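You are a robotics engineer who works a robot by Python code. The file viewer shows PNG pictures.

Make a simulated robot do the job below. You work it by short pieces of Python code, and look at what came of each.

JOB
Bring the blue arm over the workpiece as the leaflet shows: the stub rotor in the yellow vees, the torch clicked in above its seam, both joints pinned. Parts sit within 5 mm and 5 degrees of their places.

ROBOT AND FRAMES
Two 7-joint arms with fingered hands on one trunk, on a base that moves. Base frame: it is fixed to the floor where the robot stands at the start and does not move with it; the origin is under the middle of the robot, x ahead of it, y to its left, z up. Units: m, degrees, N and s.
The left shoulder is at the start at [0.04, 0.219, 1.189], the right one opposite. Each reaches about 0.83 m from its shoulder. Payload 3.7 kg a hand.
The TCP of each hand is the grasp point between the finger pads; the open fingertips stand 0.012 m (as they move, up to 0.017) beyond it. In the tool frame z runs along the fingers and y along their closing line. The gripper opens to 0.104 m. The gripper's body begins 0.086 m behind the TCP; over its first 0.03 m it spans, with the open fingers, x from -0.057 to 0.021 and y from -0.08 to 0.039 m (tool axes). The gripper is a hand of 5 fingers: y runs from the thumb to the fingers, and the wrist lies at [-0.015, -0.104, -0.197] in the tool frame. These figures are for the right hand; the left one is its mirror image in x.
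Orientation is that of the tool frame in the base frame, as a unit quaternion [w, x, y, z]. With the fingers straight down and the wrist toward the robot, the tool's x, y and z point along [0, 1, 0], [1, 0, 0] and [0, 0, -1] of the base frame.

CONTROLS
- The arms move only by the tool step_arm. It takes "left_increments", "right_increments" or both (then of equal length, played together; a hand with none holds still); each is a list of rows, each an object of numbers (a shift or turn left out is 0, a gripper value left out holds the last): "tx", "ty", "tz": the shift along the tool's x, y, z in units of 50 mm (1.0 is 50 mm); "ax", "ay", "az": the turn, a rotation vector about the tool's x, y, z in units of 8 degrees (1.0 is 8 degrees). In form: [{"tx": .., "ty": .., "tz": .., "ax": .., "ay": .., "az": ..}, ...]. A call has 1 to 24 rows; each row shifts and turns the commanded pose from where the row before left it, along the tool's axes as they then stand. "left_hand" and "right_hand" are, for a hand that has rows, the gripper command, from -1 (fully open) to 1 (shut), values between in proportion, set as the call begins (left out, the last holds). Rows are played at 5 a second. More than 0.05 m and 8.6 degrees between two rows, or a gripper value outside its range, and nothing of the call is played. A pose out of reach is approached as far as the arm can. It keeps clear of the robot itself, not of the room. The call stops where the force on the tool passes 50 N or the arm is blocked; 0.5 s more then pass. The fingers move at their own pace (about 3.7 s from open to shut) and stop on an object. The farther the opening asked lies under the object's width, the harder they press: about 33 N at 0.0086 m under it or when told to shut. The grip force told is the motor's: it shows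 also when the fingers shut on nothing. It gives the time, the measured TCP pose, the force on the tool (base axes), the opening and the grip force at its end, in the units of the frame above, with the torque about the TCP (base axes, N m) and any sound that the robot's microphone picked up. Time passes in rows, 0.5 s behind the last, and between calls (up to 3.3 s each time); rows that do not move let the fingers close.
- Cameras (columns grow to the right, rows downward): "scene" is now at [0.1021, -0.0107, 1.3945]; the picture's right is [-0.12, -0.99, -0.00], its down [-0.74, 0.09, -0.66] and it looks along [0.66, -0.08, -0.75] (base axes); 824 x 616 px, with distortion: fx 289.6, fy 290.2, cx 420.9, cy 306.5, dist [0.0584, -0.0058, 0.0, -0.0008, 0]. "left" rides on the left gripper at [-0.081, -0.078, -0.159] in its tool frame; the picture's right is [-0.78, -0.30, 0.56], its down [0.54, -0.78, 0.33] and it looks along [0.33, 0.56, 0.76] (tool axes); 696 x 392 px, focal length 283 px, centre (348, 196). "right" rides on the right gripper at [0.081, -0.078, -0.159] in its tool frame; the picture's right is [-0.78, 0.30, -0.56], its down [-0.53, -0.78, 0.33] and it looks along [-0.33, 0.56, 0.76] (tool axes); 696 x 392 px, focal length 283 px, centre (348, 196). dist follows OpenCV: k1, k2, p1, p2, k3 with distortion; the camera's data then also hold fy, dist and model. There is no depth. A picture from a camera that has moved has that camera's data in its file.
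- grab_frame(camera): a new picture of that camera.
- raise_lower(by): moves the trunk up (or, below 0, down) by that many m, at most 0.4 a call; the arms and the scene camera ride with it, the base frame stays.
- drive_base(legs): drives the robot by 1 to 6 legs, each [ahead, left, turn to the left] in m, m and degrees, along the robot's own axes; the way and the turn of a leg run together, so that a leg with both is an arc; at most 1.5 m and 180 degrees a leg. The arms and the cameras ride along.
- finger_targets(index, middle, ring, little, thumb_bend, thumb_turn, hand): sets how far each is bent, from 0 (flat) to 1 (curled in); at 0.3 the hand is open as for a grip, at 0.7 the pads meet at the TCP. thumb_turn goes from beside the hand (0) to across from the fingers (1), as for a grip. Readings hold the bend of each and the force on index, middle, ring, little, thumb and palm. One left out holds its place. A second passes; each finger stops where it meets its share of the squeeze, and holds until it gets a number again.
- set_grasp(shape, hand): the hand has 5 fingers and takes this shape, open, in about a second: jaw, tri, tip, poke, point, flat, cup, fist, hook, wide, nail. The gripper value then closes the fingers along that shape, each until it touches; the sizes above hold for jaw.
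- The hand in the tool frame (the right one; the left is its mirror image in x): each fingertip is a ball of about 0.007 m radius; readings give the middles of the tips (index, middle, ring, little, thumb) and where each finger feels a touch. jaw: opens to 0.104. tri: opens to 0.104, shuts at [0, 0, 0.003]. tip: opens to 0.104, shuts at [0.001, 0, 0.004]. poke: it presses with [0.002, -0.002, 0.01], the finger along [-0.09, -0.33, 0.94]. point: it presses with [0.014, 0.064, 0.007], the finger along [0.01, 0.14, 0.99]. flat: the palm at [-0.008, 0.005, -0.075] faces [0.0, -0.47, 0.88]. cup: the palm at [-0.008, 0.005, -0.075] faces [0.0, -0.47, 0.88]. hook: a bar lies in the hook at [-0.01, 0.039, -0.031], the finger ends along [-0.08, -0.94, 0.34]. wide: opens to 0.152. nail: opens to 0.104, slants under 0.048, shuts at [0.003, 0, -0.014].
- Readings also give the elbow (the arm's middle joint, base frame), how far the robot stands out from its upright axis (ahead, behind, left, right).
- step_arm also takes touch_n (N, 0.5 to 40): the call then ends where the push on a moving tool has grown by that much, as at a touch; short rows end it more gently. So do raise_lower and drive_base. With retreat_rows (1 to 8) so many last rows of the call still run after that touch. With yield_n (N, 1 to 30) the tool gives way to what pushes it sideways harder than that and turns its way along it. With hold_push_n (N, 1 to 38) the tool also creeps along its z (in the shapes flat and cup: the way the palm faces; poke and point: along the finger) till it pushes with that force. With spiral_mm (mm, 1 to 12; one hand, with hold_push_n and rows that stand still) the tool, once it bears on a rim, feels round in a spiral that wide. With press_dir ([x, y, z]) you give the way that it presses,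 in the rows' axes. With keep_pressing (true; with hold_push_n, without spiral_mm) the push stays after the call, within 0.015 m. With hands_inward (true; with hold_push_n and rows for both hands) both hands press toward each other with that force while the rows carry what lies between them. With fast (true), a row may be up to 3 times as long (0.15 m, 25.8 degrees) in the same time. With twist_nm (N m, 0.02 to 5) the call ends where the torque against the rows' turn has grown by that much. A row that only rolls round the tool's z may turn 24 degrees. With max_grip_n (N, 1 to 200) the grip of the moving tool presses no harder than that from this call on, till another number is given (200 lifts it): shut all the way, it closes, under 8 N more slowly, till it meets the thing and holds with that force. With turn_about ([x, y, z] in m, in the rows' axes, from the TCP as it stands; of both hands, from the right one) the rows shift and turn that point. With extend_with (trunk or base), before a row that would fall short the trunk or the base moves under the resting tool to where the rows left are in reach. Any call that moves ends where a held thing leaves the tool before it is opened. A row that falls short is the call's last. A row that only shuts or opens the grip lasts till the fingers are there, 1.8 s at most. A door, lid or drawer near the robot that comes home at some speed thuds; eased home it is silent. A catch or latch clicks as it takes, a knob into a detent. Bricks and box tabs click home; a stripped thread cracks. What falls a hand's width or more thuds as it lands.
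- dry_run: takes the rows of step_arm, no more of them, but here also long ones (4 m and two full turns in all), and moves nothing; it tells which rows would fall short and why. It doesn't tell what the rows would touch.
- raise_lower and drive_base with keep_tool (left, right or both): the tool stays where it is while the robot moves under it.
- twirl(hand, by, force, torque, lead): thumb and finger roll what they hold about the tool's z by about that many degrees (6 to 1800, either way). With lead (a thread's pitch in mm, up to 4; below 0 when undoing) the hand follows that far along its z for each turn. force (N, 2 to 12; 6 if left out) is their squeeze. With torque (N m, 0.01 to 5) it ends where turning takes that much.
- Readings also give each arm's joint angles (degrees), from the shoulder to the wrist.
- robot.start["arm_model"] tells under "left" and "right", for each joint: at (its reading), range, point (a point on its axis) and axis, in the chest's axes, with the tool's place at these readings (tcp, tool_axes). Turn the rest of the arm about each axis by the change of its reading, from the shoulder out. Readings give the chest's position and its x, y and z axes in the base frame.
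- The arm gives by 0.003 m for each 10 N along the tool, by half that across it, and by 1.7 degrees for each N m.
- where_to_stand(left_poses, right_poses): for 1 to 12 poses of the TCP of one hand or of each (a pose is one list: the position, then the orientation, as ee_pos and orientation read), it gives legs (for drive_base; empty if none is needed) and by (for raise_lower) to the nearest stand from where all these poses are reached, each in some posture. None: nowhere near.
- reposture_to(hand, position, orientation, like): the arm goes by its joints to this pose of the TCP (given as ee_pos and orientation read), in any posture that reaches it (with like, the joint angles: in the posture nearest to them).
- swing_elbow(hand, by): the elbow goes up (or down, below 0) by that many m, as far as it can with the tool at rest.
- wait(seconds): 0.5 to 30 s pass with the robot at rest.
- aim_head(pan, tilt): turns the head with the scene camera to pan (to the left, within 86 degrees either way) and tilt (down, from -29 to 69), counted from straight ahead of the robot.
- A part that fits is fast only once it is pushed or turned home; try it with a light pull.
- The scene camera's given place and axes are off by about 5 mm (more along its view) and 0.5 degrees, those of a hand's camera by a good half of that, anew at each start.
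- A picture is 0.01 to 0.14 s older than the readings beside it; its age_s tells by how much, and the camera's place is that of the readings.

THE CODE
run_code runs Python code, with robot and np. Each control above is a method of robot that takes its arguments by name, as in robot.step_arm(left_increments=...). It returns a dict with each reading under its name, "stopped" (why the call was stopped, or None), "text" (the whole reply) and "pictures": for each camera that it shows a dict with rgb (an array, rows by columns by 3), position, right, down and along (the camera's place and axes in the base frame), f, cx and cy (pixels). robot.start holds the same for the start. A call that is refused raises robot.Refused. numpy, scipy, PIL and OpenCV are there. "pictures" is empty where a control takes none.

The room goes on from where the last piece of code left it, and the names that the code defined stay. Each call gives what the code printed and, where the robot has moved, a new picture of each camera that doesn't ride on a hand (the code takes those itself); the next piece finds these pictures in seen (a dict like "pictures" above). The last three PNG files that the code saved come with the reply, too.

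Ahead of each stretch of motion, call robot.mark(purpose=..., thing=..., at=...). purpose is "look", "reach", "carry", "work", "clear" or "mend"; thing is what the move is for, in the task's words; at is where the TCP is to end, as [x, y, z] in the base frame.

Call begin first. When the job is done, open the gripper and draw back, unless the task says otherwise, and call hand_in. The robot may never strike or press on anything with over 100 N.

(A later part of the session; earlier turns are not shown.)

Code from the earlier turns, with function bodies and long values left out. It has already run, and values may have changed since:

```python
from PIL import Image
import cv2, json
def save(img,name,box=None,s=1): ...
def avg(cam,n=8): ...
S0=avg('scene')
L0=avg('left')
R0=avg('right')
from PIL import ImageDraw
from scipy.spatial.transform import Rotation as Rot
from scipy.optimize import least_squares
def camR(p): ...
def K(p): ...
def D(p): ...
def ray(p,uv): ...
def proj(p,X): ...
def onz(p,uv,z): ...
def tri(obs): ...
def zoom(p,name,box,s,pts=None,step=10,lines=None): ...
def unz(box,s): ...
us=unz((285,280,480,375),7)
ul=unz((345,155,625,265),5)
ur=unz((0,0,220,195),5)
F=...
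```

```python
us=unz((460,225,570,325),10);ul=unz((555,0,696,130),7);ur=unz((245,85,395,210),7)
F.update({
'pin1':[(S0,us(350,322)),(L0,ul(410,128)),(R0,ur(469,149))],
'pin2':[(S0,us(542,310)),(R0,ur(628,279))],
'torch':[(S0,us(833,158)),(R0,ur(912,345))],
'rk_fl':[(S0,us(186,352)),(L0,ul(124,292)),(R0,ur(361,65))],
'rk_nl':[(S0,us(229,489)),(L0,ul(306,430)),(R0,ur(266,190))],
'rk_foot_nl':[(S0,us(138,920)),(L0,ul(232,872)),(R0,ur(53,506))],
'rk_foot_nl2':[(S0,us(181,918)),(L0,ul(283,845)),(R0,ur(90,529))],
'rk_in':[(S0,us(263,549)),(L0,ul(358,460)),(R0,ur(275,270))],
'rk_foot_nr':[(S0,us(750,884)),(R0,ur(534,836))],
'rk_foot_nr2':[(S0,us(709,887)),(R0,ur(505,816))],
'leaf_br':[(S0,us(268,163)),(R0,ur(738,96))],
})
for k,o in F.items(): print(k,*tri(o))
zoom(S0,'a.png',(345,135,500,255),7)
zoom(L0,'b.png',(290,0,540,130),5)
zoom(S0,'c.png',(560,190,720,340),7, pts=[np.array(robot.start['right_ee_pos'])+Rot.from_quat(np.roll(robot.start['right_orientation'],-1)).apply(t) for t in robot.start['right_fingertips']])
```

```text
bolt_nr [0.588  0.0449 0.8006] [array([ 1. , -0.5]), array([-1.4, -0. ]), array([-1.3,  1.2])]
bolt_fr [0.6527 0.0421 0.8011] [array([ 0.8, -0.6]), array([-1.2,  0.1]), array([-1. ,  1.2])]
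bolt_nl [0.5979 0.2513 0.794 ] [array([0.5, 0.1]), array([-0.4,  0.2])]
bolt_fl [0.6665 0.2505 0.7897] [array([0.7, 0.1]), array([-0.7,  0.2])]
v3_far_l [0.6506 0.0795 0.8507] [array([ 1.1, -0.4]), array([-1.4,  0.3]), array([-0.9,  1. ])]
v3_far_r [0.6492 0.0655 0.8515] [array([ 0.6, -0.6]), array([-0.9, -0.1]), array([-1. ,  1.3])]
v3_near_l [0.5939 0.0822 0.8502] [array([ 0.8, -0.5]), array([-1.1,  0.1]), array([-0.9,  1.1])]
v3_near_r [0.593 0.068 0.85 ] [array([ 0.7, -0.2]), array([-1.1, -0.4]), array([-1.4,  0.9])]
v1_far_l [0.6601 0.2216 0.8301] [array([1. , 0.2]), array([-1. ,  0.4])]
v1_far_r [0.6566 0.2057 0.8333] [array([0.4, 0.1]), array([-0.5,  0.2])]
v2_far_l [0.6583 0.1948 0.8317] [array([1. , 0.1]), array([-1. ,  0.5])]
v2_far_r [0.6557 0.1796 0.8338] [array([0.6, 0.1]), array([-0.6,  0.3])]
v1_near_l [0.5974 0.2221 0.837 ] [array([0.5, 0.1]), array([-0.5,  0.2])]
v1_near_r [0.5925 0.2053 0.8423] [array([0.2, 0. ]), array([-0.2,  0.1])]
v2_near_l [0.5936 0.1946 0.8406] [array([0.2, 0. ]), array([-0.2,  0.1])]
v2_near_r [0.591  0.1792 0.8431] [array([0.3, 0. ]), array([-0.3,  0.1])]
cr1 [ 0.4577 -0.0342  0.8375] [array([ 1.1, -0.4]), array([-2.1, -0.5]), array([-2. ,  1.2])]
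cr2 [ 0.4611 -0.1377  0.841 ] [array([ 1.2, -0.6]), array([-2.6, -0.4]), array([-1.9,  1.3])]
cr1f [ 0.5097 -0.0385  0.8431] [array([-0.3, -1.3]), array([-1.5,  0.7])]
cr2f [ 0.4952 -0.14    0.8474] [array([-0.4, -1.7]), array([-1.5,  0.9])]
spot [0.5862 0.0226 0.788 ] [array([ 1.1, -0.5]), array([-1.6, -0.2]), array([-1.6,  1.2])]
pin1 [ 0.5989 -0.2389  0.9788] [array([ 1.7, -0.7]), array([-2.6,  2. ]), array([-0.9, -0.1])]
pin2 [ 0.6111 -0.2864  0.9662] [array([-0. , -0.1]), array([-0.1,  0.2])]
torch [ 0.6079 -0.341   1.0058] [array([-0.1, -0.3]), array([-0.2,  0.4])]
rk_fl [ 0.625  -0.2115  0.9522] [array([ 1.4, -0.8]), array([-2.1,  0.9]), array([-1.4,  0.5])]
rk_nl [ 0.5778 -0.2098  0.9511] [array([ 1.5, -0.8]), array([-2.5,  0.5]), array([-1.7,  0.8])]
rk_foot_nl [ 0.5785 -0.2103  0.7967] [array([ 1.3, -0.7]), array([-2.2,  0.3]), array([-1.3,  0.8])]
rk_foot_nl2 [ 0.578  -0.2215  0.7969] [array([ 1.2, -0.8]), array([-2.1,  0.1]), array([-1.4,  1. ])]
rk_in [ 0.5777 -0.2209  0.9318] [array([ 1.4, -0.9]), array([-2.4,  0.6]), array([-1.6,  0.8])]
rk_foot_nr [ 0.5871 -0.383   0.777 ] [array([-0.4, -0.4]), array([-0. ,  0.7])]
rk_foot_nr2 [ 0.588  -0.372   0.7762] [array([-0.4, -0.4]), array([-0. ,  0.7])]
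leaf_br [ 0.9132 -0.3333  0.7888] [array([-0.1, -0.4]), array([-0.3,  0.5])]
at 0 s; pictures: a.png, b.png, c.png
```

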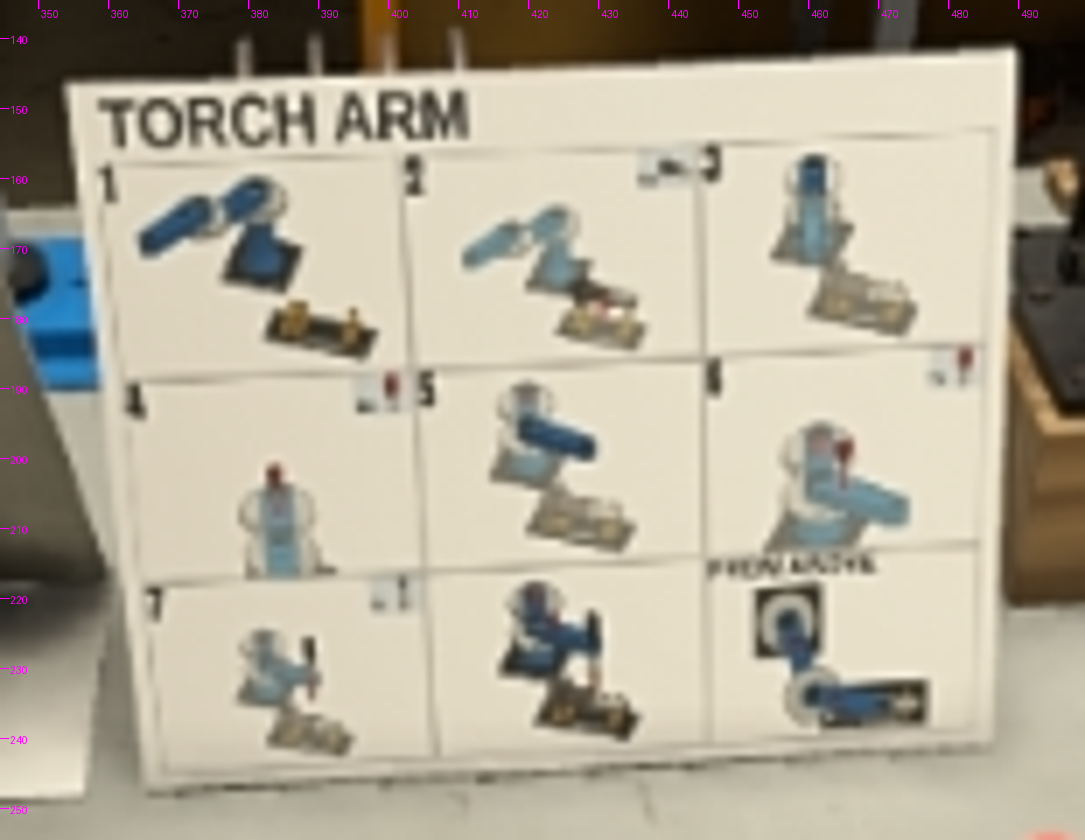

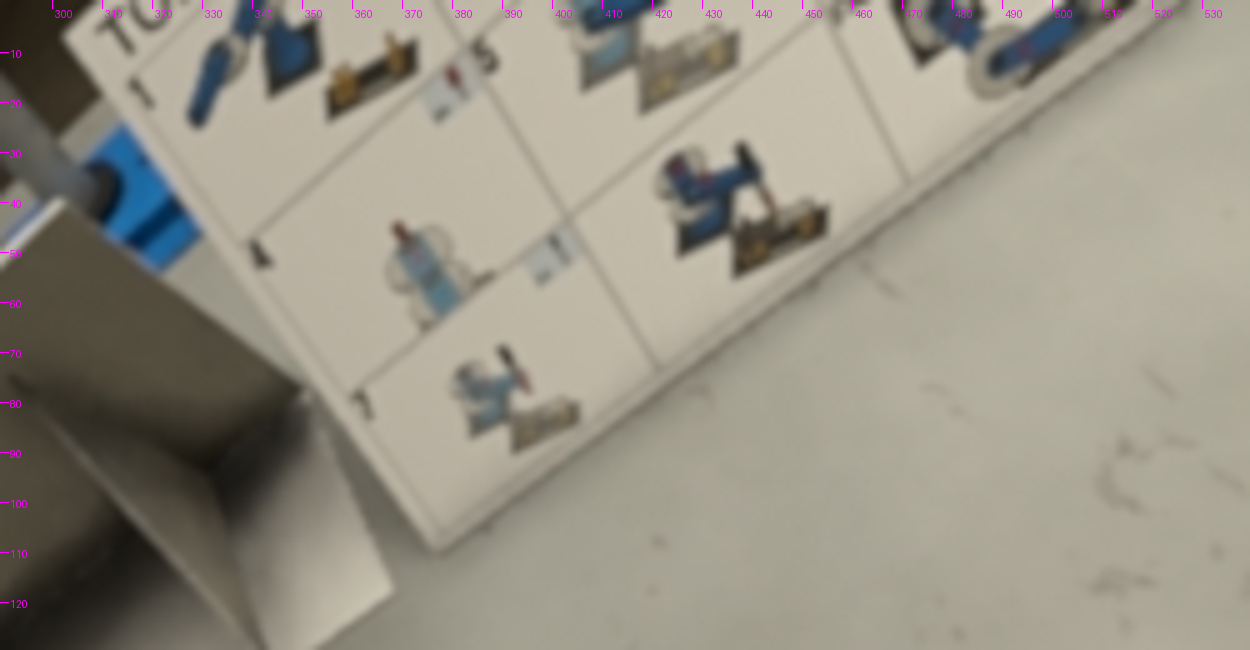

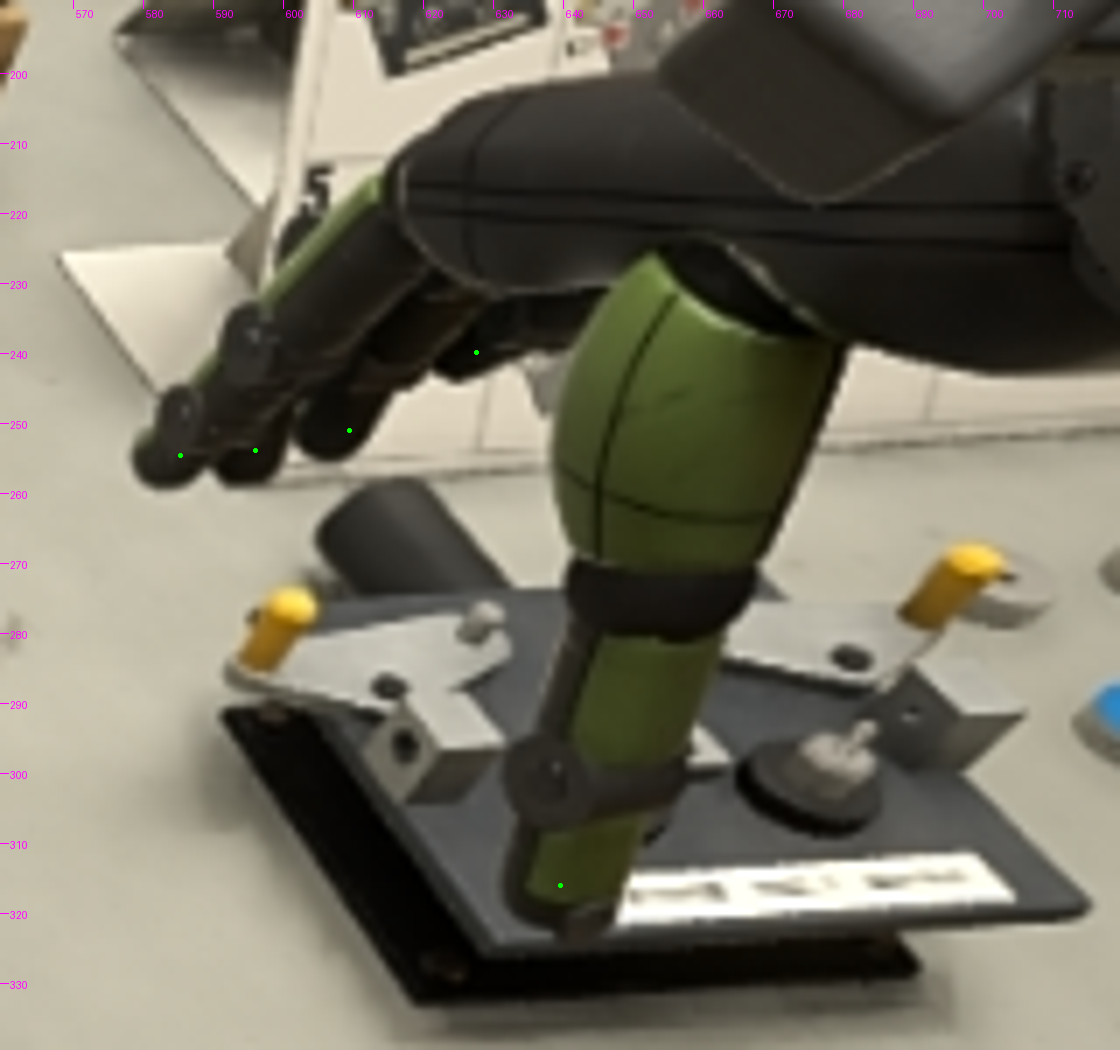

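```python
us=unz((345,135,500,255),7);ul=unz((290,0,540,130),5);ur=unz((230,0,430,110),7)
F.update({
'leaf_tl':[(S0,us(65,84)),(L0,ul(62,36))],
'leaf_bl':[(S0,us(144,793)),(L0,ul(436,553))],
'leaf_g1':[(S0,us(428,571)),(L0,ul(567,218))],
'leaf_g2':[(S0,us(708,742)),(L0,ul(910,184)),(R0,ur(248,133))],
'leaf_g3':[(S0,us(705,558)),(L0,ul(826,20)),(R0,ur(708,197))],
'leaf_g4':[(S0,us(981,544)),(R0,ur(989,468))],
})
def qR(q): return Rot.from_quat(np.roll(q,-1))
def Rq(R): return np.roll(R.as_quat(),1)
def tips(r,h): return np.array(r[h+'_ee_pos'])+qR(r[h+'_orientation']).apply(r[h+'_fingertips'])
S0['cam']='scene';L0['cam']='left';R0['cam']='right'
CAL={c:np.zeros(6) for c in('scene','left','right')}
def cor(p,cal=None):
    c=(cal or CAL)[p['cam']]; q=dict(p); M=camR(p)
    q['position']=np.array(p['position'])+M@c[:3]
    M=M@Rot.from_rotvec(c[3:]).as_matrix(); q['right'],q['down'],q['along']=M.T
    return q
u2=unz((560,190,720,340),7)
T=tips(robot.start,'right')
KN=[(S0,u2(167,455),T[0]),(S0,u2(245,450),T[1]),(S0,u2(330,428),T[2])]
zoom(S0,'a.png',(230,160,350,300),7,pts=tips(robot.start,'left'))
zoom(L0,'b.png',(280,140,420,380),4,pts=tips(robot.start,'left'))
zoom(R0,'c.png',(280,140,420,380),4,pts=tips(robot.start,'right'))
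LEVEL=[['bolt_nr','bolt_fr','bolt_nl','bolt_fl'],['v3_far_l','v3_far_r','v3_near_l','v3_near_r'],
['v1_far_l','v1_far_r','v2_far_l','v2_far_r','v1_near_l','v1_near_r','v2_near_l','v2_near_r'],['pin1','pin2'],['rk_fl','rk_nl'],
['spot','rk_foot_nl','rk_foot_nl2','rk_foot_nr','rk_foot_nr2'],['leaf_bl','leaf_br'],['cr1','cr1f'],['cr2','cr2f'],['leaf_g1','leaf_g3','leaf_g4']]
def fproj(p,X):
    Xc=(X-p['position'])@p['M'];x=Xc[0]/Xc[2];y=Xc[1]/Xc[2];d=D(p);r2=x*x+y*y
    k=1+d[0]*r2+d[1]*r2*r2
    return np.array([p['f']*(x*k+2*d[2]*x*y+d[3]*(r2+2*x*x))+p['cx'],p.get('fy',p['f'])*(y*k+d[2]*(r2+2*y*y)+2*d[3]*x*y)+p['cy']])
def BA(F,LEVEL,KN=()):
    keys=list(F); X0=np.array([tri([(cor(p),uv) for p,uv in F[k]])[0] for k in keys])
    pics={id(p):p for k in keys for p,uv in F[k]}; pid=list(pics)
    Ms={i:camR(p) for i,p in pics.items()}
    cams=['scene','left','right']
    sig=np.r_[[.004,.004,.006],[np.radians(.4)]*3,[.0022]*3,[np.radians(.25)]*3,[.0022]*3,[np.radians(.25)]*3]
    n=len(pid)
    def res(x):
        cal={c:x[6*i:6*i+6] for i,c in enumerate(cams)}
        e=x[18:18+6*n].reshape(n,6);X=dict(zip(keys,x[18+6*n:].reshape(-1,3)))
        cp={}
        for j,i in enumerate(pid):
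            p=pics[i];c=cal[p['cam']]+e[j];q=dict(p);q['position']=p['position']+Ms[i]@c[:3];q['M']=Ms[i]@Rot.from_rotvec(c[3:]).as_matrix();cp[i]=q
        r=[x[:18]/sig,(e/np.r_[[.0004]*3,[np.radians(.06)]*3]).ravel()]
        for k in keys:
            for p,uv in F[k]: r.append((fproj(cp[id(p)],X[k])-uv)/.35)
        for p,uv,Y in KN: r.append((fproj(cp[id(p)],Y)-uv)/2.5)
        for L in LEVEL:
            z=np.array([X[k][2] for k in L]); r.append((z-z.mean())/.0005)
        return np.concatenate(r)
    s=least_squares(res,np.r_[np.concatenate([CAL[c] for c in cams]),np.zeros(6*n),X0.ravel()],loss='soft_l1',f_scale=2,x_scale=.001)
    print('rms',np.sqrt(np.mean(s.fun**2)))
    return {c:s.x[6*i:6*i+6] for i,c in enumerate(cams)},dict(zip(keys,s.x[18+6*n:].reshape(-1,3)))
cal,X=BA(F,LEVEL,KN)
CAL.update(cal)
for c in cal: print(c,cal[c][:3]*1000,np.degrees(cal[c][3:]))
for k in X: print(k,X[k])
```

```text
rms 4.171434282669425
scene [ 2.8447 -0.2494 -2.2934] [ 0.0872 -0.1473  0.245 ]
left [0.5139 0.7047 3.7914] [ 0.0647 -0.3637 -0.196 ]
right [ 0.7422 -0.0846 -2.2414] [-0.3049 -0.156   0.1087]
bolt_nr [0.5909 0.0469 0.7981]
bolt_fr [0.6564 0.0443 0.7981]
bolt_nl [0.5985 0.2518 0.798 ]
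bolt_fl [0.6639 0.2493 0.798 ]
v3_far_l [0.6533 0.0813 0.8491]
v3_far_r [0.6527 0.0678 0.8492]
v3_near_l [0.596  0.0841 0.8492]
v3_near_r [0.5952 0.0695 0.849 ]
v1_far_l [0.655  0.2191 0.841 ]
v1_far_r [0.654  0.2049 0.841 ]
v2_far_l [0.6544 0.1933 0.841 ]
v2_far_r [0.6535 0.1792 0.841 ]
v1_near_l [0.5977 0.2224 0.841 ]
v1_near_r [0.5962 0.2078 0.8411]
v2_near_l [0.5962 0.1964 0.8411]
v2_near_r [0.5952 0.1818 0.8411]
cr1 [ 0.4599 -0.0326  0.8346]
cr2 [ 0.4644 -0.137   0.8353]
cr1f [ 0.5143 -0.035   0.8345]
cr2f [ 0.501  -0.1383  0.8353]
spot [0.589  0.0242 0.7857]
pin1 [ 0.6067 -0.2415  0.9712]
pin2 [ 0.6044 -0.2856  0.9712]
torch [ 0.601  -0.3396  1.0105]
rk_fl [ 0.6331 -0.2132  0.9444]
rk_nl [ 0.5842 -0.211   0.9442]
rk_foot_nl [ 0.5857 -0.2116  0.7858]
rk_foot_nl2 [ 0.5854 -0.2231  0.7858]
rk_in [ 0.5846 -0.2225  0.9238]
rk_foot_nr [ 0.579  -0.3796  0.7858]
rk_foot_nr2 [ 0.5794 -0.3684  0.7857]
leaf_br [ 0.916  -0.336   0.7848]
leaf_tl [1.1008 0.0812 1.0406]
leaf_bl [0.9339 0.0845 0.7847]
leaf_g1 [ 0.9671 -0.0606  0.8732]
leaf_g2 [ 0.7073 -0.1121  0.9635]
leaf_g3 [ 0.9591 -0.193   0.8733]
leaf_g4 [ 0.9549 -0.3262  0.8733]
at 0 s; pictures: a.png, b.png, c.png
```

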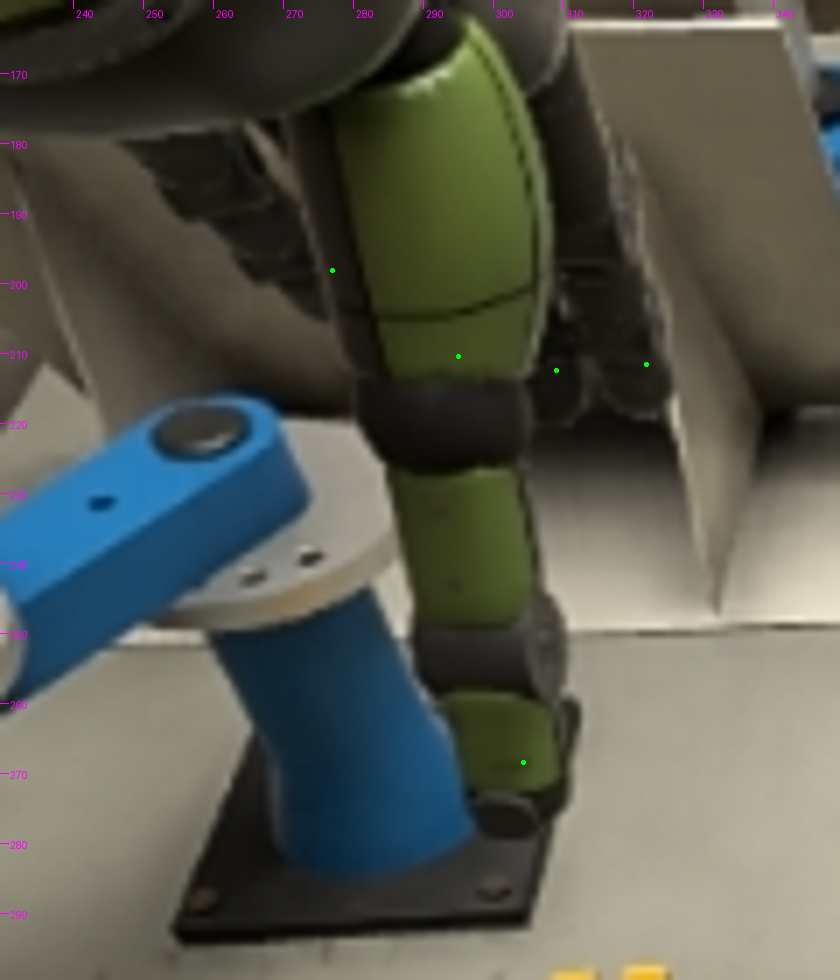

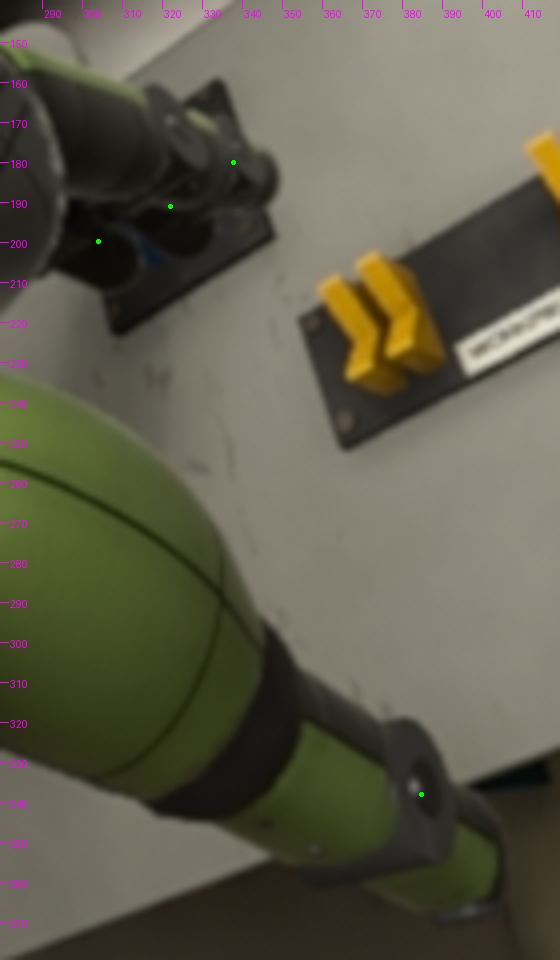

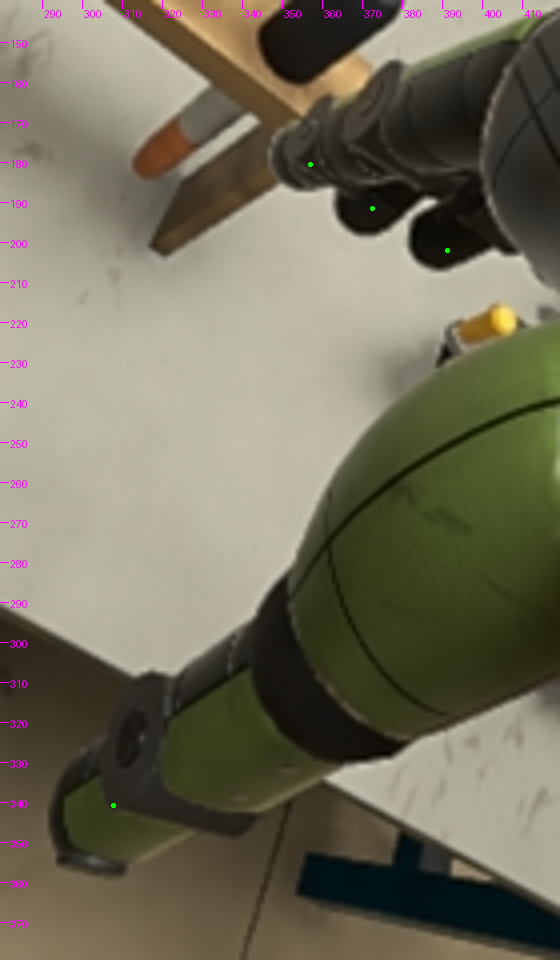

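```python
F['leaf_g2'][2]=(R0,ur(563,411))
us=unz((230,160,350,300),7);ul=unz((280,140,420,380),4)
F['pb_nl']=[(S0,us(202,897)),(L0,ul(114,311))]
F['pb_nr']=[(S0,us(494,886)),(L0,ul(247,224))]
LEVEL[0]+=['pb_nl','pb_nr']
cal,X=BA(F,LEVEL,KN)
CAL.update(cal)
for c in cal: print(c,cal[c][:3]*1000,np.degrees(cal[c][3:]))
for k in X: print(k,X[k])
Sc,Lc,Rc=cor(S0),cor(L0),cor(R0)
zt=X['spot'][2]
print('plate corners',onz(Lc,ul(218,78),zt+.01),onz(Lc,ul(274,236),zt+.005),onz(Lc,ul(117,336),zt+.005),onz(Sc,us(175,928),zt+.01),onz(Sc,us(530,914),zt+.01),onz(Sc,us(579,697),zt+.01))
print('table',onz(Sc,(103,417),zt),onz(Sc,(238,212),zt),onz(Sc,(820,362),zt))
print('wall',onz(Sc,(220,612),0),onz(Sc,(260,470),0))
print('leg',onz(Sc,(282,476),0),onz(Sc,(662,443),0))
```

```text
rms 0.5553372199362835
scene [ 2.9961 -0.3194 -2.8743] [ 0.0585 -0.1789  0.248 ]
left [0.3989 0.4457 3.3894] [ 0.0475 -0.4283 -0.1865]
right [ 0.3226 -0.1682 -1.9676] [-0.3112 -0.1065  0.0964]
bolt_nr [0.5923 0.0476 0.7959]
bolt_fr [0.6581 0.045  0.7958]
bolt_nl [0.6001 0.2535 0.7958]
bolt_fl [0.6657 0.2511 0.7958]
v3_far_l [0.655  0.0821 0.8471]
v3_far_r [0.6544 0.0686 0.8471]
v3_near_l [0.5974 0.0849 0.8471]
v3_near_r [0.5966 0.0703 0.8469]
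v1_far_l [0.6569 0.2207 0.8389]
v1_far_r [0.6558 0.2064 0.8389]
v2_far_l [0.6562 0.1947 0.8389]
v2_far_r [0.6553 0.1806 0.8389]
v1_near_l [0.5993 0.2239 0.8389]
v1_near_r [0.5977 0.2093 0.839 ]
v2_near_l [0.5977 0.1979 0.839 ]
v2_near_r [0.5967 0.1832 0.839 ]
cr1 [ 0.4606 -0.0323  0.833 ]
cr2 [ 0.465  -0.1371  0.834 ]
cr1f [ 0.5152 -0.0347  0.8329]
cr2f [ 0.5017 -0.1383  0.834 ]
spot [0.5903 0.0247 0.7837]
pin1 [ 0.6075 -0.2417  0.9706]
pin2 [ 0.6049 -0.2858  0.9706]
torch [ 0.601  -0.3396  1.0103]
rk_fl [ 0.634  -0.2134  0.9436]
rk_nl [ 0.585  -0.2112  0.9434]
rk_foot_nl [ 0.5869 -0.2119  0.7839]
rk_foot_nl2 [ 0.5866 -0.2234  0.7839]
rk_in [ 0.5854 -0.2227  0.923 ]
rk_foot_nr [ 0.5802 -0.3804  0.7838]
rk_foot_nr2 [ 0.5806 -0.3692  0.7838]
leaf_br [ 0.9198 -0.337   0.7817]
leaf_tl [1.1247 0.084  1.0319]
leaf_bl [0.938  0.0856 0.7817]
leaf_g1 [ 0.9704 -0.0604  0.8713]
leaf_g2 [ 0.9233 -0.1932  0.7951]
leaf_g3 [ 0.962  -0.1932  0.8714]
leaf_g4 [ 0.9578 -0.3268  0.8714]
pb_nl [0.7593 0.387  0.7959]
pb_nr [0.7543 0.2701 0.7958]
plate corners [0.8767 0.2531 0.7937] [0.7395 0.2573 0.7887] [0.7445 0.3941 0.7887] [0.7455 0.3951 0.7937] [0.7369 0.2545 0.7937] [0.8784 0.2523 0.7937]
table [0.4222 0.6027 0.7837] [1.2109 0.5703 0.7837] [ 0.3664 -0.9449  0.7837]
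wall [0.1058 0.6457 0.    ] [0.5013 0.6308 0.    ]
leg [0.4657 0.5353 0.    ] [ 0.4086 -1.1088  0.    ]
at 0 s; pictures: none, as the robot has not moved
```

```python
ua=unz((85,195,325,325),6)
ex=X['pb_nl']-X['pb_nr']; 
ey=(X['bolt_nl']+X['bolt_fl']-X['bolt_nr']-X['bolt_fr']);ey[2]=0;ey/=np.linalg.norm(ey);print('yaw',np.degrees(np.arctan2(-ey[0],ey[1])))
exx=np.array([ey[1],-ey[0],0])
post=(X['pb_nl']+X['pb_nr'])/2+exx*0.057;print(post)
for z in np.arange(.96,1.08,.01):
    print(round(z,3),'cap1',onz(Sc,ua(1041,157),z)[:2],'h1',onz(Sc,ua(958,220),z)[:2],'cap2',onz(Sc,ua(636,278),z)[:2],'h2',onz(Sc,ua(510,361),z)[:2],'sock',onz(Sc,ua(167,558),z)[:2])
zoom(Sc,'a.png',(85,225,245,320),9)
zoom(Sc,'b.png',(210,205,310,300),11)
```

```text
yaw -2.129658829897902
[0.8137 0.3264 0.7958]
0.96 cap1 [0.8425 0.3397] h1 [0.796  0.3622] cap2 [0.7659 0.4753] h2 [0.7147 0.5002] sock [0.6138 0.5624]
0.97 cap1 [0.8255 0.3317] h1 [0.7801 0.3536] cap2 [0.7506 0.4641] h2 [0.7006 0.4884] sock [0.602  0.5492]
0.98 cap1 [0.8085 0.3236] h1 [0.7642 0.345 ] cap2 [0.7354 0.4529] h2 [0.6866 0.4767] sock [0.5903 0.536 ]
0.99 cap1 [0.7915 0.3155] h1 [0.7483 0.3364] cap2 [0.7202 0.4417] h2 [0.6725 0.4649] sock [0.5785 0.5228]
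1.0 cap1 [0.7745 0.3074] h1 [0.7323 0.3278] cap2 [0.7049 0.4306] h2 [0.6584 0.4531] sock [0.5668 0.5097]
1.01 cap1 [0.7575 0.2993] h1 [0.7164 0.3192] cap2 [0.6897 0.4194] h2 [0.6444 0.4414] sock [0.555  0.4965]
1.02 cap1 [0.7405 0.2912] h1 [0.7005 0.3106] cap2 [0.6744 0.4082] h2 [0.6303 0.4296] sock [0.5432 0.4833]
1.03 cap1 [0.7235 0.2831] h1 [0.6845 0.302 ] cap2 [0.6592 0.397 ] h2 [0.6162 0.4179] sock [0.5315 0.4701]
1.04 cap1 [0.7066 0.2751] h1 [0.6686 0.2934] cap2 [0.644  0.3858] h2 [0.6021 0.4061] sock [0.5197 0.4569]
1.05 cap1 [0.6896 0.267 ] h1 [0.6527 0.2848] cap2 [0.6287 0.3746] h2 [0.5881 0.3943] sock [0.508  0.4437]
1.06 cap1 [0.6726 0.2589] h1 [0.6367 0.2762] cap2 [0.6135 0.3634] h2 [0.574  0.3826] sock [0.4962 0.4306]
1.07 cap1 [0.6556 0.2508] h1 [0.6208 0.2676] cap2 [0.5982 0.3522] h2 [0.5599 0.3708] sock [0.4845 0.4174]
1.08 cap1 [0.6386 0.2427] h1 [0.6049 0.259 ] cap2 [0.583 0.341] h2 [0.5459 0.3591] sock [0.4727 0.4042]
at 0 s; pictures: a.png, b.png
```

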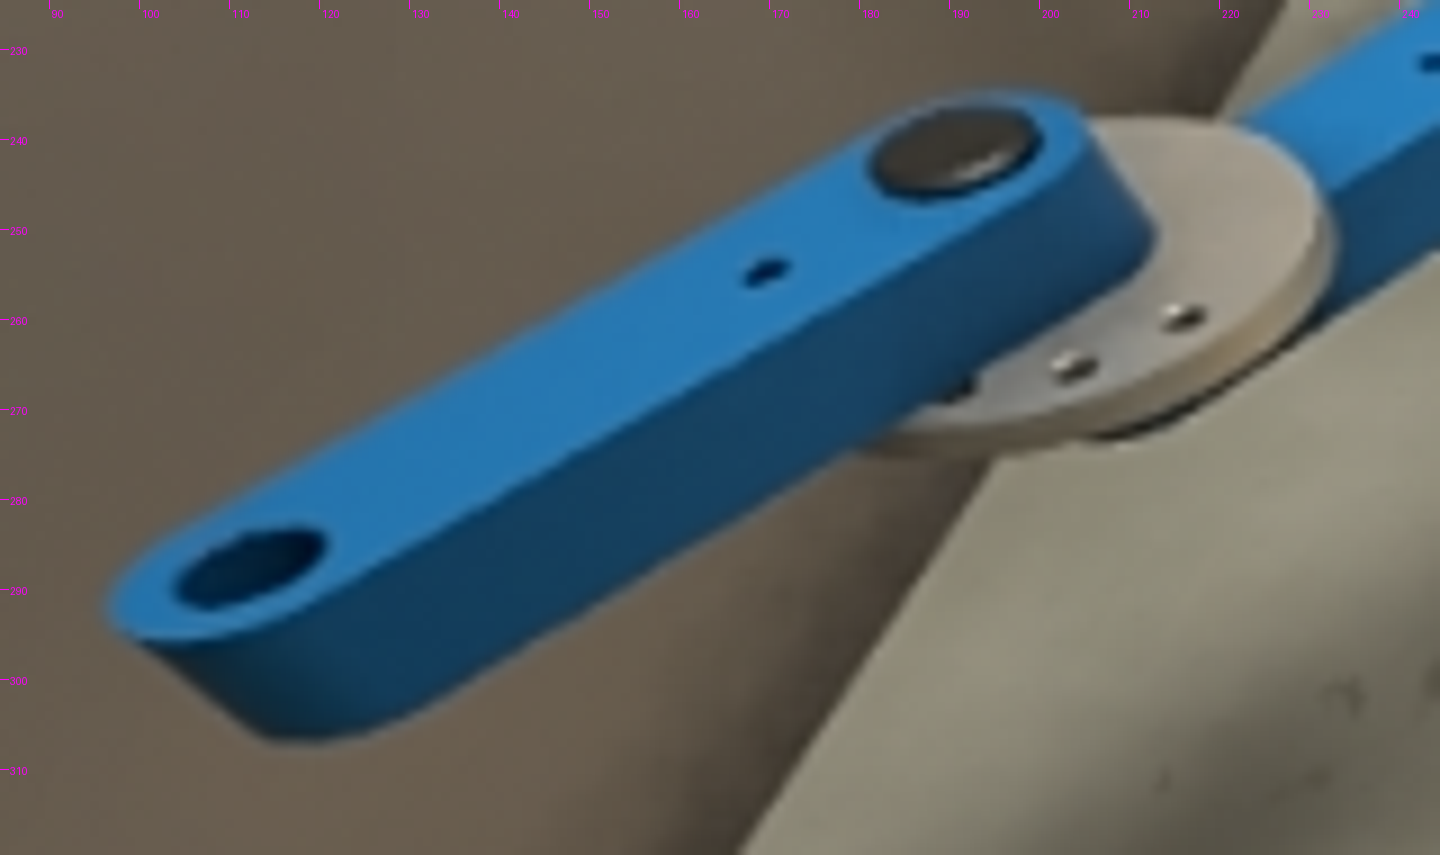

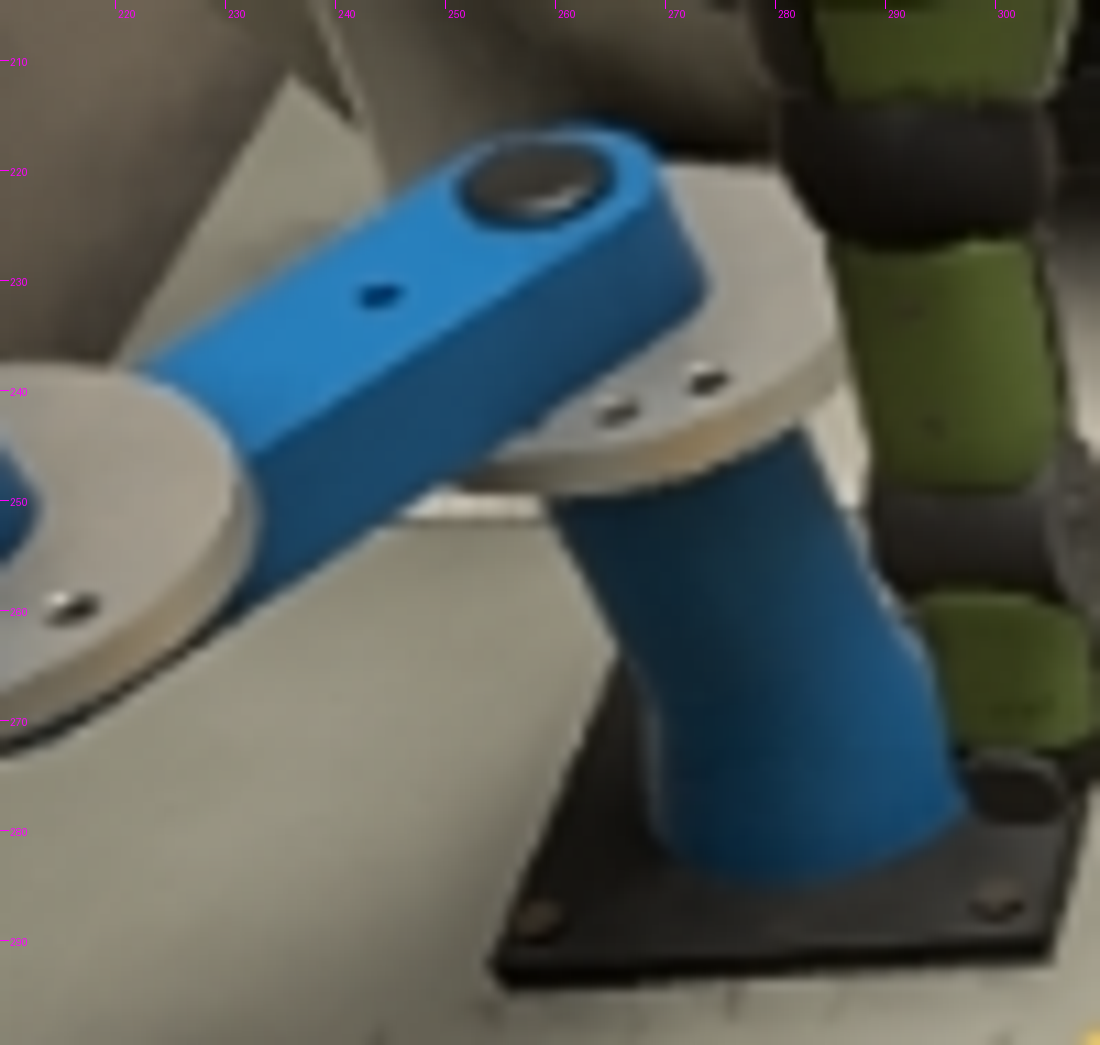

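```python
u1=unz((85,225,245,320),9);u2=unz((210,205,310,300),11)
def ang(v): return np.degrees(np.arctan2(v[1],v[0]))%360
for z in (.93,.934,.938,.942):
    print(z,[(round(np.linalg.norm((onz(Sc,u2(*q),z)-post)[:2]),4),round(ang(onz(Sc,u2(*q),z)-post),1)) for q in [(616,410),(706,379)]])
for zc in (1.026,1.03,1.034):
  e=onz(Sc,u1(954,149),zc);print('elbow',e,np.linalg.norm((e-post)[:2]),ang(e-post))
  for z in (zc-.046,zc-.042,zc-.038):
    print(round(z,3),[(round(np.linalg.norm((onz(Sc,u1(*q),z)-e)[:2]),4),round(ang(onz(Sc,u1(*q),z)-e),1)) for q in [(953,390),(1072,367),(1181,317)]])
print(ang(onz(Sc,u1(250,568),1.028)-onz(Sc,u1(766,272),1.028)))
# rotor silhouette fit
us=unz((285,280,480,375),7);ul=unz((345,155,625,265),5);ur=unz((0,0,220,195),5)
sil=[(Sc,us(720,386),0),(Sc,us(900,372),0),(Sc,us(1010,366),0),(Sc,us(725,524),0),(Sc,us(1080,502),0),(Sc,us(1000,506),0),(Sc,us(1260,461),1),(Sc,us(1130,473),1),
(Lc,ul(680,323),0),(Lc,ul(900,214),0),(Lc,ul(970,179),0),(Lc,ul(1000,338),0),(Lc,ul(1140,275),0),(Lc,ul(1330,154),1),(Lc,ul(1200,215),1),
(Rc,ur(450,402),0),(Rc,ur(750,598),0),(Rc,ur(320,529),0),(Rc,ur(640,726),0),(Rc,ur(750,795),0),(Rc,ur(840,818),1),(Rc,ur(920,748),1),(Rc,ur(1010,802),1)]
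def dl(o,d,a,u):
    n=np.cross(d,u);return abs((o-a)@n)/np.linalg.norm(n)
def rs(x):
    a=np.array([x[0],-.06,x[1]]);u=np.array([-np.sin(x[2]),np.cos(x[2]),0])
    return [dl(*ray(p,uv),a,u)-x[3+k] for p,uv,k in sil]
s=least_squares(rs,[.486,.835,-.04,.022,.014]);print(s.x,np.degrees(s.x[2]),s.fun*1000)
ra=np.array([s.x[0],-.06,s.x[1]]);ru=np.array([-np.sin(s.x[2]),np.cos(s.x[2]),0]);RB,RS=s.x[3:]
def along(p,uv,r=None):
    o,d=ray(p,uv)
    if r is None:
        t=np.linalg.lstsq(np.array([d,-ru]).T,ra-o,rcond=None)[0];return round(t[1],4),round(dl(o,d,ra,ru),4)
    oo=(o-ra)-((o-ra)@ru)*ru;dd=d-(d@ru)*ru
    t=min(np.roots([dd@dd,2*oo@dd,oo@oo-r*r]).real);return round((o+t*d-ra)@ru,4)
print('end',along(Sc,us(704,387)),along(Sc,us(709,525)),along(Lc,ul(657,334)),along(Lc,ul(736,457)))
print('flange',along(Sc,us(794,316)),along(Sc,us(819,315)),along(Lc,ul(711,235)),along(Lc,ul(733,225)),along(Lc,ul(866,475)),along(Lc,ul(889,464)))
print('seam',along(Sc,us(1040,430),RB),along(Lc,ul(1048,228),RB),along(Rc,ur(738,688),RB))
print('step',along(Sc,us(1103,500)),along(Lc,ul(1160,264)),along(Rc,ur(879,688)))
print('end2',along(Sc,us(1277,458)),along(Lc,ul(1356,138)),along(Rc,ur(1033,822)))
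```

```text
0.93 [(np.float64(0.0257), np.float64(191.7)), (np.float64(0.0276), np.float64(238.3))]
0.934 [(np.float64(0.0321), np.float64(194.6)), (np.float64(0.0333), np.float64(231.9))]
0.938 [(np.float64(0.0385), np.float64(196.5)), (np.float64(0.0392), np.float64(227.5))]
0.942 [(np.float64(0.045), np.float64(197.9)), (np.float64(0.0453), np.float64(224.2))]
elbow [0.6645 0.4012 1.026 ] 0.16688143815122586 153.39708043421322
0.98 [(np.float64(0.0326), np.float64(151.3)), (np.float64(0.0241), np.float64(198.6)), (np.float64(0.0267), np.float64(256.7))]
0.984 [(np.float64(0.0357), np.float64(161.1)), (np.float64(0.0303), np.float64(202.4)), (np.float64(0.0319), np.float64(248.9))]
0.988 [(np.float64(0.0396), np.float64(169.2)), (np.float64(0.0367), np.float64(205.0)), (np.float64(0.0375), np.float64(243.3))]
elbow [0.6584 0.3967 1.03  ] 0.17045445425156447 155.65814446256203
0.984 [(np.float64(0.032), np.float64(149.9)), (np.float64(0.0231), np.float64(197.9)), (np.float64(0.0258), np.float64(257.9))]
0.988 [(np.float64(0.0349), np.float64(160.1)), (np.float64(0.0293), np.float64(202.1)), (np.float64(0.0309), np.float64(249.6))]
0.992 [(np.float64(0.0387), np.float64(168.4)), (np.float64(0.0356), np.float64(204.8)), (np.float64(0.0365), np.float64(243.8))]
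elbow [0.6523 0.3922 1.034 ] 0.174281804947527 157.8231522878026
0.988 [(np.float64(0.0313), np.float64(148.5)), (np.float64(0.022), np.float64(197.2)), (np.float64(0.025), np.float64(259.2))]
0.992 [(np.float64(0.0341), np.float64(159.0)), (np.float64(0.0282), np.float64(201.7)), (np.float64(0.03), np.float64(250.4))]
0.996 [(np.float64(0.0379), np.float64(167.6)), (np.float64(0.0346), np.float64(204.5)), (np.float64(0.0355), np.float64(244.3))]
148.26273632740129
[ 0.4859  0.8344 -0.0404  0.0232  0.015 ] -2.3169849430196847 [-0.7403 -0.0678 -0.4777 -0.4131  0.476  -0.006  -0.8039  0.2973 -0.5137 -0.3571 -0.2248  0.0493  0.0646 -0.366  -0.013   1.0416  1.134  -0.36   -0.0222
  0.417   0.6913 -0.4341  0.6284]
end (np.float64(0.0869), np.float64(0.0225)) (np.float64(0.0875), np.float64(0.0228)) (np.float64(0.086), np.float64(0.0228)) (np.float64(0.0851), np.float64(0.0233))
flange (np.float64(0.0557), np.float64(0.0441)) (np.float64(0.0474), np.float64(0.0439)) (np.float64(0.0549), np.float64(0.0438)) (np.float64(0.0475), np.float64(0.0434)) (np.float64(0.0547), np.float64(0.044)) (np.float64(0.0474), np.float64(0.0437))
seam -0.0222 -0.0229 -0.0231
step (np.float64(-0.0434), np.float64(0.0236)) (np.float64(-0.0446), np.float64(0.0228)) (np.float64(-0.0447), np.float64(0.023))
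end2 (np.float64(-0.1029), np.float64(0.0136)) (np.float64(-0.1019), np.float64(0.0137)) (np.float64(-0.101), np.float64(0.0143))
at 0 s; pictures: none, as the robot has not moved
```

```python
RD=Rot.from_matrix([[0,1,0],[1,0,0],[0,0,-1]])
def dn(yaw): return Rot.from_euler('z',yaw,degrees=True)*RD
def P(p,R): return [float(v) for v in p]+[float(v) for v in Rq(R)]
def rows_from(poses):
    out=[]
    for (p0,R0_),(p1,R1) in zip(poses[:-1],poses[1:]):
        t=R0_.inv().apply(np.array(p1)-p0)/.05;a=np.degrees((R0_.inv()*R1).as_rotvec())/8
        out.append(dict(zip(('tx','ty','tz','ax','ay','az'),[float(v) for v in np.r_[t,a]])))
    return out
def cur(h,r): return np.array(r[h+'_ee_pos']),qR(r[h+'_orientation'])
r=robot.where_to_stand(left_poses=[P((.678,.411,1.0),dn(30)),P((.66,.277,1.0),dn(0)),P((.6075,-.2417,.96),dn(-45)),P((.769,.312,.99),dn(0))],
 right_poses=[P((.486,-.055,.83),dn(-2)),P((.625,.156,.85),dn(-2)),P((.605,-.286,.96),dn(0)),P((.652,.231,1.03),dn(45)),P((.624,.128,1.2),dn(40))])
print(r['text'])
r=robot.dry_run(right_increments=rows_from([cur('right',robot.start),(np.array((.486,-.055,.93)),dn(-2)),(np.array((.486,-.055,.83)),dn(-2)),(np.array((.625,.156,.85)),dn(-2))]))
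print(r)
AM=robot.start['arm_model']
def fk(h,q):
    m=AM[h];R=Rot.identity();t=np.zeros(3);pts=[]
    for i in range(7):
        p=np.array(m['point'][i]);pts.append(R.apply(p)+t)
        Ri=Rot.from_rotvec(np.array(m['axis'][i])*np.radians(q[i]-m['at'][i]))
        t=t+R.apply(p-Ri.apply(p));R=R*Ri
    return R.apply(m['tcp'])+t,R*Rot.from_matrix(np.array(m['tool_axes']).T),np.array(pts)
def ik(h,p,R,q0,chest):
    rg=np.array(AM[h]['range'])
    def f(q):
        a,b,_=fk(h,q);return np.r_[(a+chest-p)*1000,np.degrees((b.inv()*R).as_rotvec())*3,(q-q0)*.02]
    s=least_squares(f,np.clip(q0,rg[:,0]+2.1,rg[:,1]-2.1),bounds=(rg[:,0]+2,rg[:,1]-2))
    return s.x,np.linalg.norm(s.fun[:6]),fk(h,s.x)[2][3]+chest
def sim(h,q,wps,chest,n=6):
    q=np.array(q,float);p0,R0_,_=fk(h,q);p0=p0+chest
    for p,R in wps:
        p=np.array(p);worst=0
        for t in np.linspace(0,1,n+1)[1:]:
            q,e,el=ik(h,p0+(p-p0)*t,R0_*Rot.from_rotvec((R0_.inv()*R).as_rotvec()*t),q,chest);worst=max(worst,e)
        print(p,np.round(q),round(worst,1),'elbow',np.round(el,3));p0,R0_=p,R
ch=np.array([.16,0,1.188])
print('right');sim('right',robot.start['right_joint angles'],[((.486,-.055,.93),dn(-2)),((.486,-.055,.83),dn(-2)),((.625,.156,.92),dn(-2)),((.625,.156,.84),dn(-2)),((.605,-.286,.96),dn(0)),((.652,.231,1.03),dn(45)),((.601,-.34,.98),dn(0)),((.624,.128,1.2),dn(40)),((.624,.128,1.05),dn(40))],ch)
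print('left');sim('left',robot.start['left_joint angles'],[((.678,.411,1.0),dn(30)),((.66,.277,1.0),dn(60)),((.6075,-.2417,.96),dn(-45)),((.769,.312,.99),dn(0))],ch)
```

```text
legs: [[0.15, -0.075, 0.0], [0.0, 0.0, 15.0]]
by: -0.1
{'stopped': None, 'text': 'right hand would fall short: row 1, 2, 3 (row 1: joint 1, 2 at its end (1 is at the shoulder); short by 0.073 m and 0.0 degrees; no clear posture reaches the last pose from here; it does with the base 0.1 m ahead and 0.0 to the left; it does with the tool turned by [20.0, -22.0, 0.0] degrees about the base axes; with extend_with the robot looks for a place from which the rows are in reach)\nright fingertips at the last pose, as now bent (base frame): [[0.683, 0.16, 0.847], [0.684, 0.143, 0.846], [0.683, 0.126, 0.85], [0.681, 0.111, 0.869], [0.566, 0.158, 0.848]]', 'right hand would fall short': 'row 1, 2, 3 (row 1: joint 1, 2 at its end (1 is at the shoulder); short by 0.073 m and 0.0 degrees; no clear posture reaches the last pose from here; it does with the base 0.1 m ahead and 0.0 to the left; it does with the tool turned by [20.0, -22.0, 0.0] degrees about the base axes; with extend_with the robot looks for a place from which the rows are in reach)', 'right fingertips at the last pose, as now bent (base frame)': [[0.683, 0.16, 0.847], [0.684, 0.143, 0.846], [0.683, 0.126, 0.85], [0.681, 0.111, 0.869], [0.566, 0.158, 0.848]], 'pictures': {}}
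right
[ 0.486 -0.055  0.93 ] [ -64.  145.   52.  142. -130.   61.  -61.] 50.3 elbow [ 0.445 -0.387  1.296]
[ 0.486 -0.055  0.83 ] [ -64.  145.   32.  139. -153.   45.  -49.] 95.5 elbow [ 0.445 -0.391  1.291]
[0.625 0.156 0.92 ] [ -64.  145.   55.  124. -134.   33.  -65.] 206.3 elbow [ 0.445 -0.386  1.297]
[0.625 0.156 0.84 ] [ -64.  145.   47.  125. -143.   29.  -59.] 242.7 elbow [ 0.445 -0.388  1.295]
[ 0.605 -0.286  0.96 ] [ -43.  120.   26.  126. -126.   44. -102.] 178.3 elbow [ 0.324 -0.489  1.298]
[0.652 0.231 1.03 ] [ -64.  145.   65.  119. -128.   18. -106.] 212.6 elbow [ 0.445 -0.385  1.3  ]
[ 0.601 -0.34   0.98 ] [ -56.  100.   50.  123. -117.   56. -129.] 137.2 elbow [ 0.263 -0.528  1.217]
[0.624 0.128 1.2  ] [ -64.  145.   88.  112.  -96.   41. -130.] 108.1 elbow [ 0.443 -0.383  1.308]
[0.624 0.128 1.05 ] [ -64.  145.   68.  119. -116.   28. -115.] 118.4 elbow [ 0.445 -0.385  1.301]
left
[0.678 0.411 1.   ] [ 92.  71. -91. 103.  57. -75.  67.] 0.0 elbow [0.323 0.513 1.193]
[0.66  0.277 1.   ] [  92.   47.  -91.  107.   58. -108.  114.] 0.0 elbow [0.431 0.437 1.195]
[ 0.6075 -0.2417  0.96  ] [ 86. -12. -92.  74.  60. -61.  48.] 0.0 elbow [0.504 0.133 1.168]
[0.769 0.312 0.99 ] [ 89.  53. -89.  85.  68. -59.  37.] 0.0 elbow [0.404 0.463 1.186]
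at 0 s; pictures: scene
```

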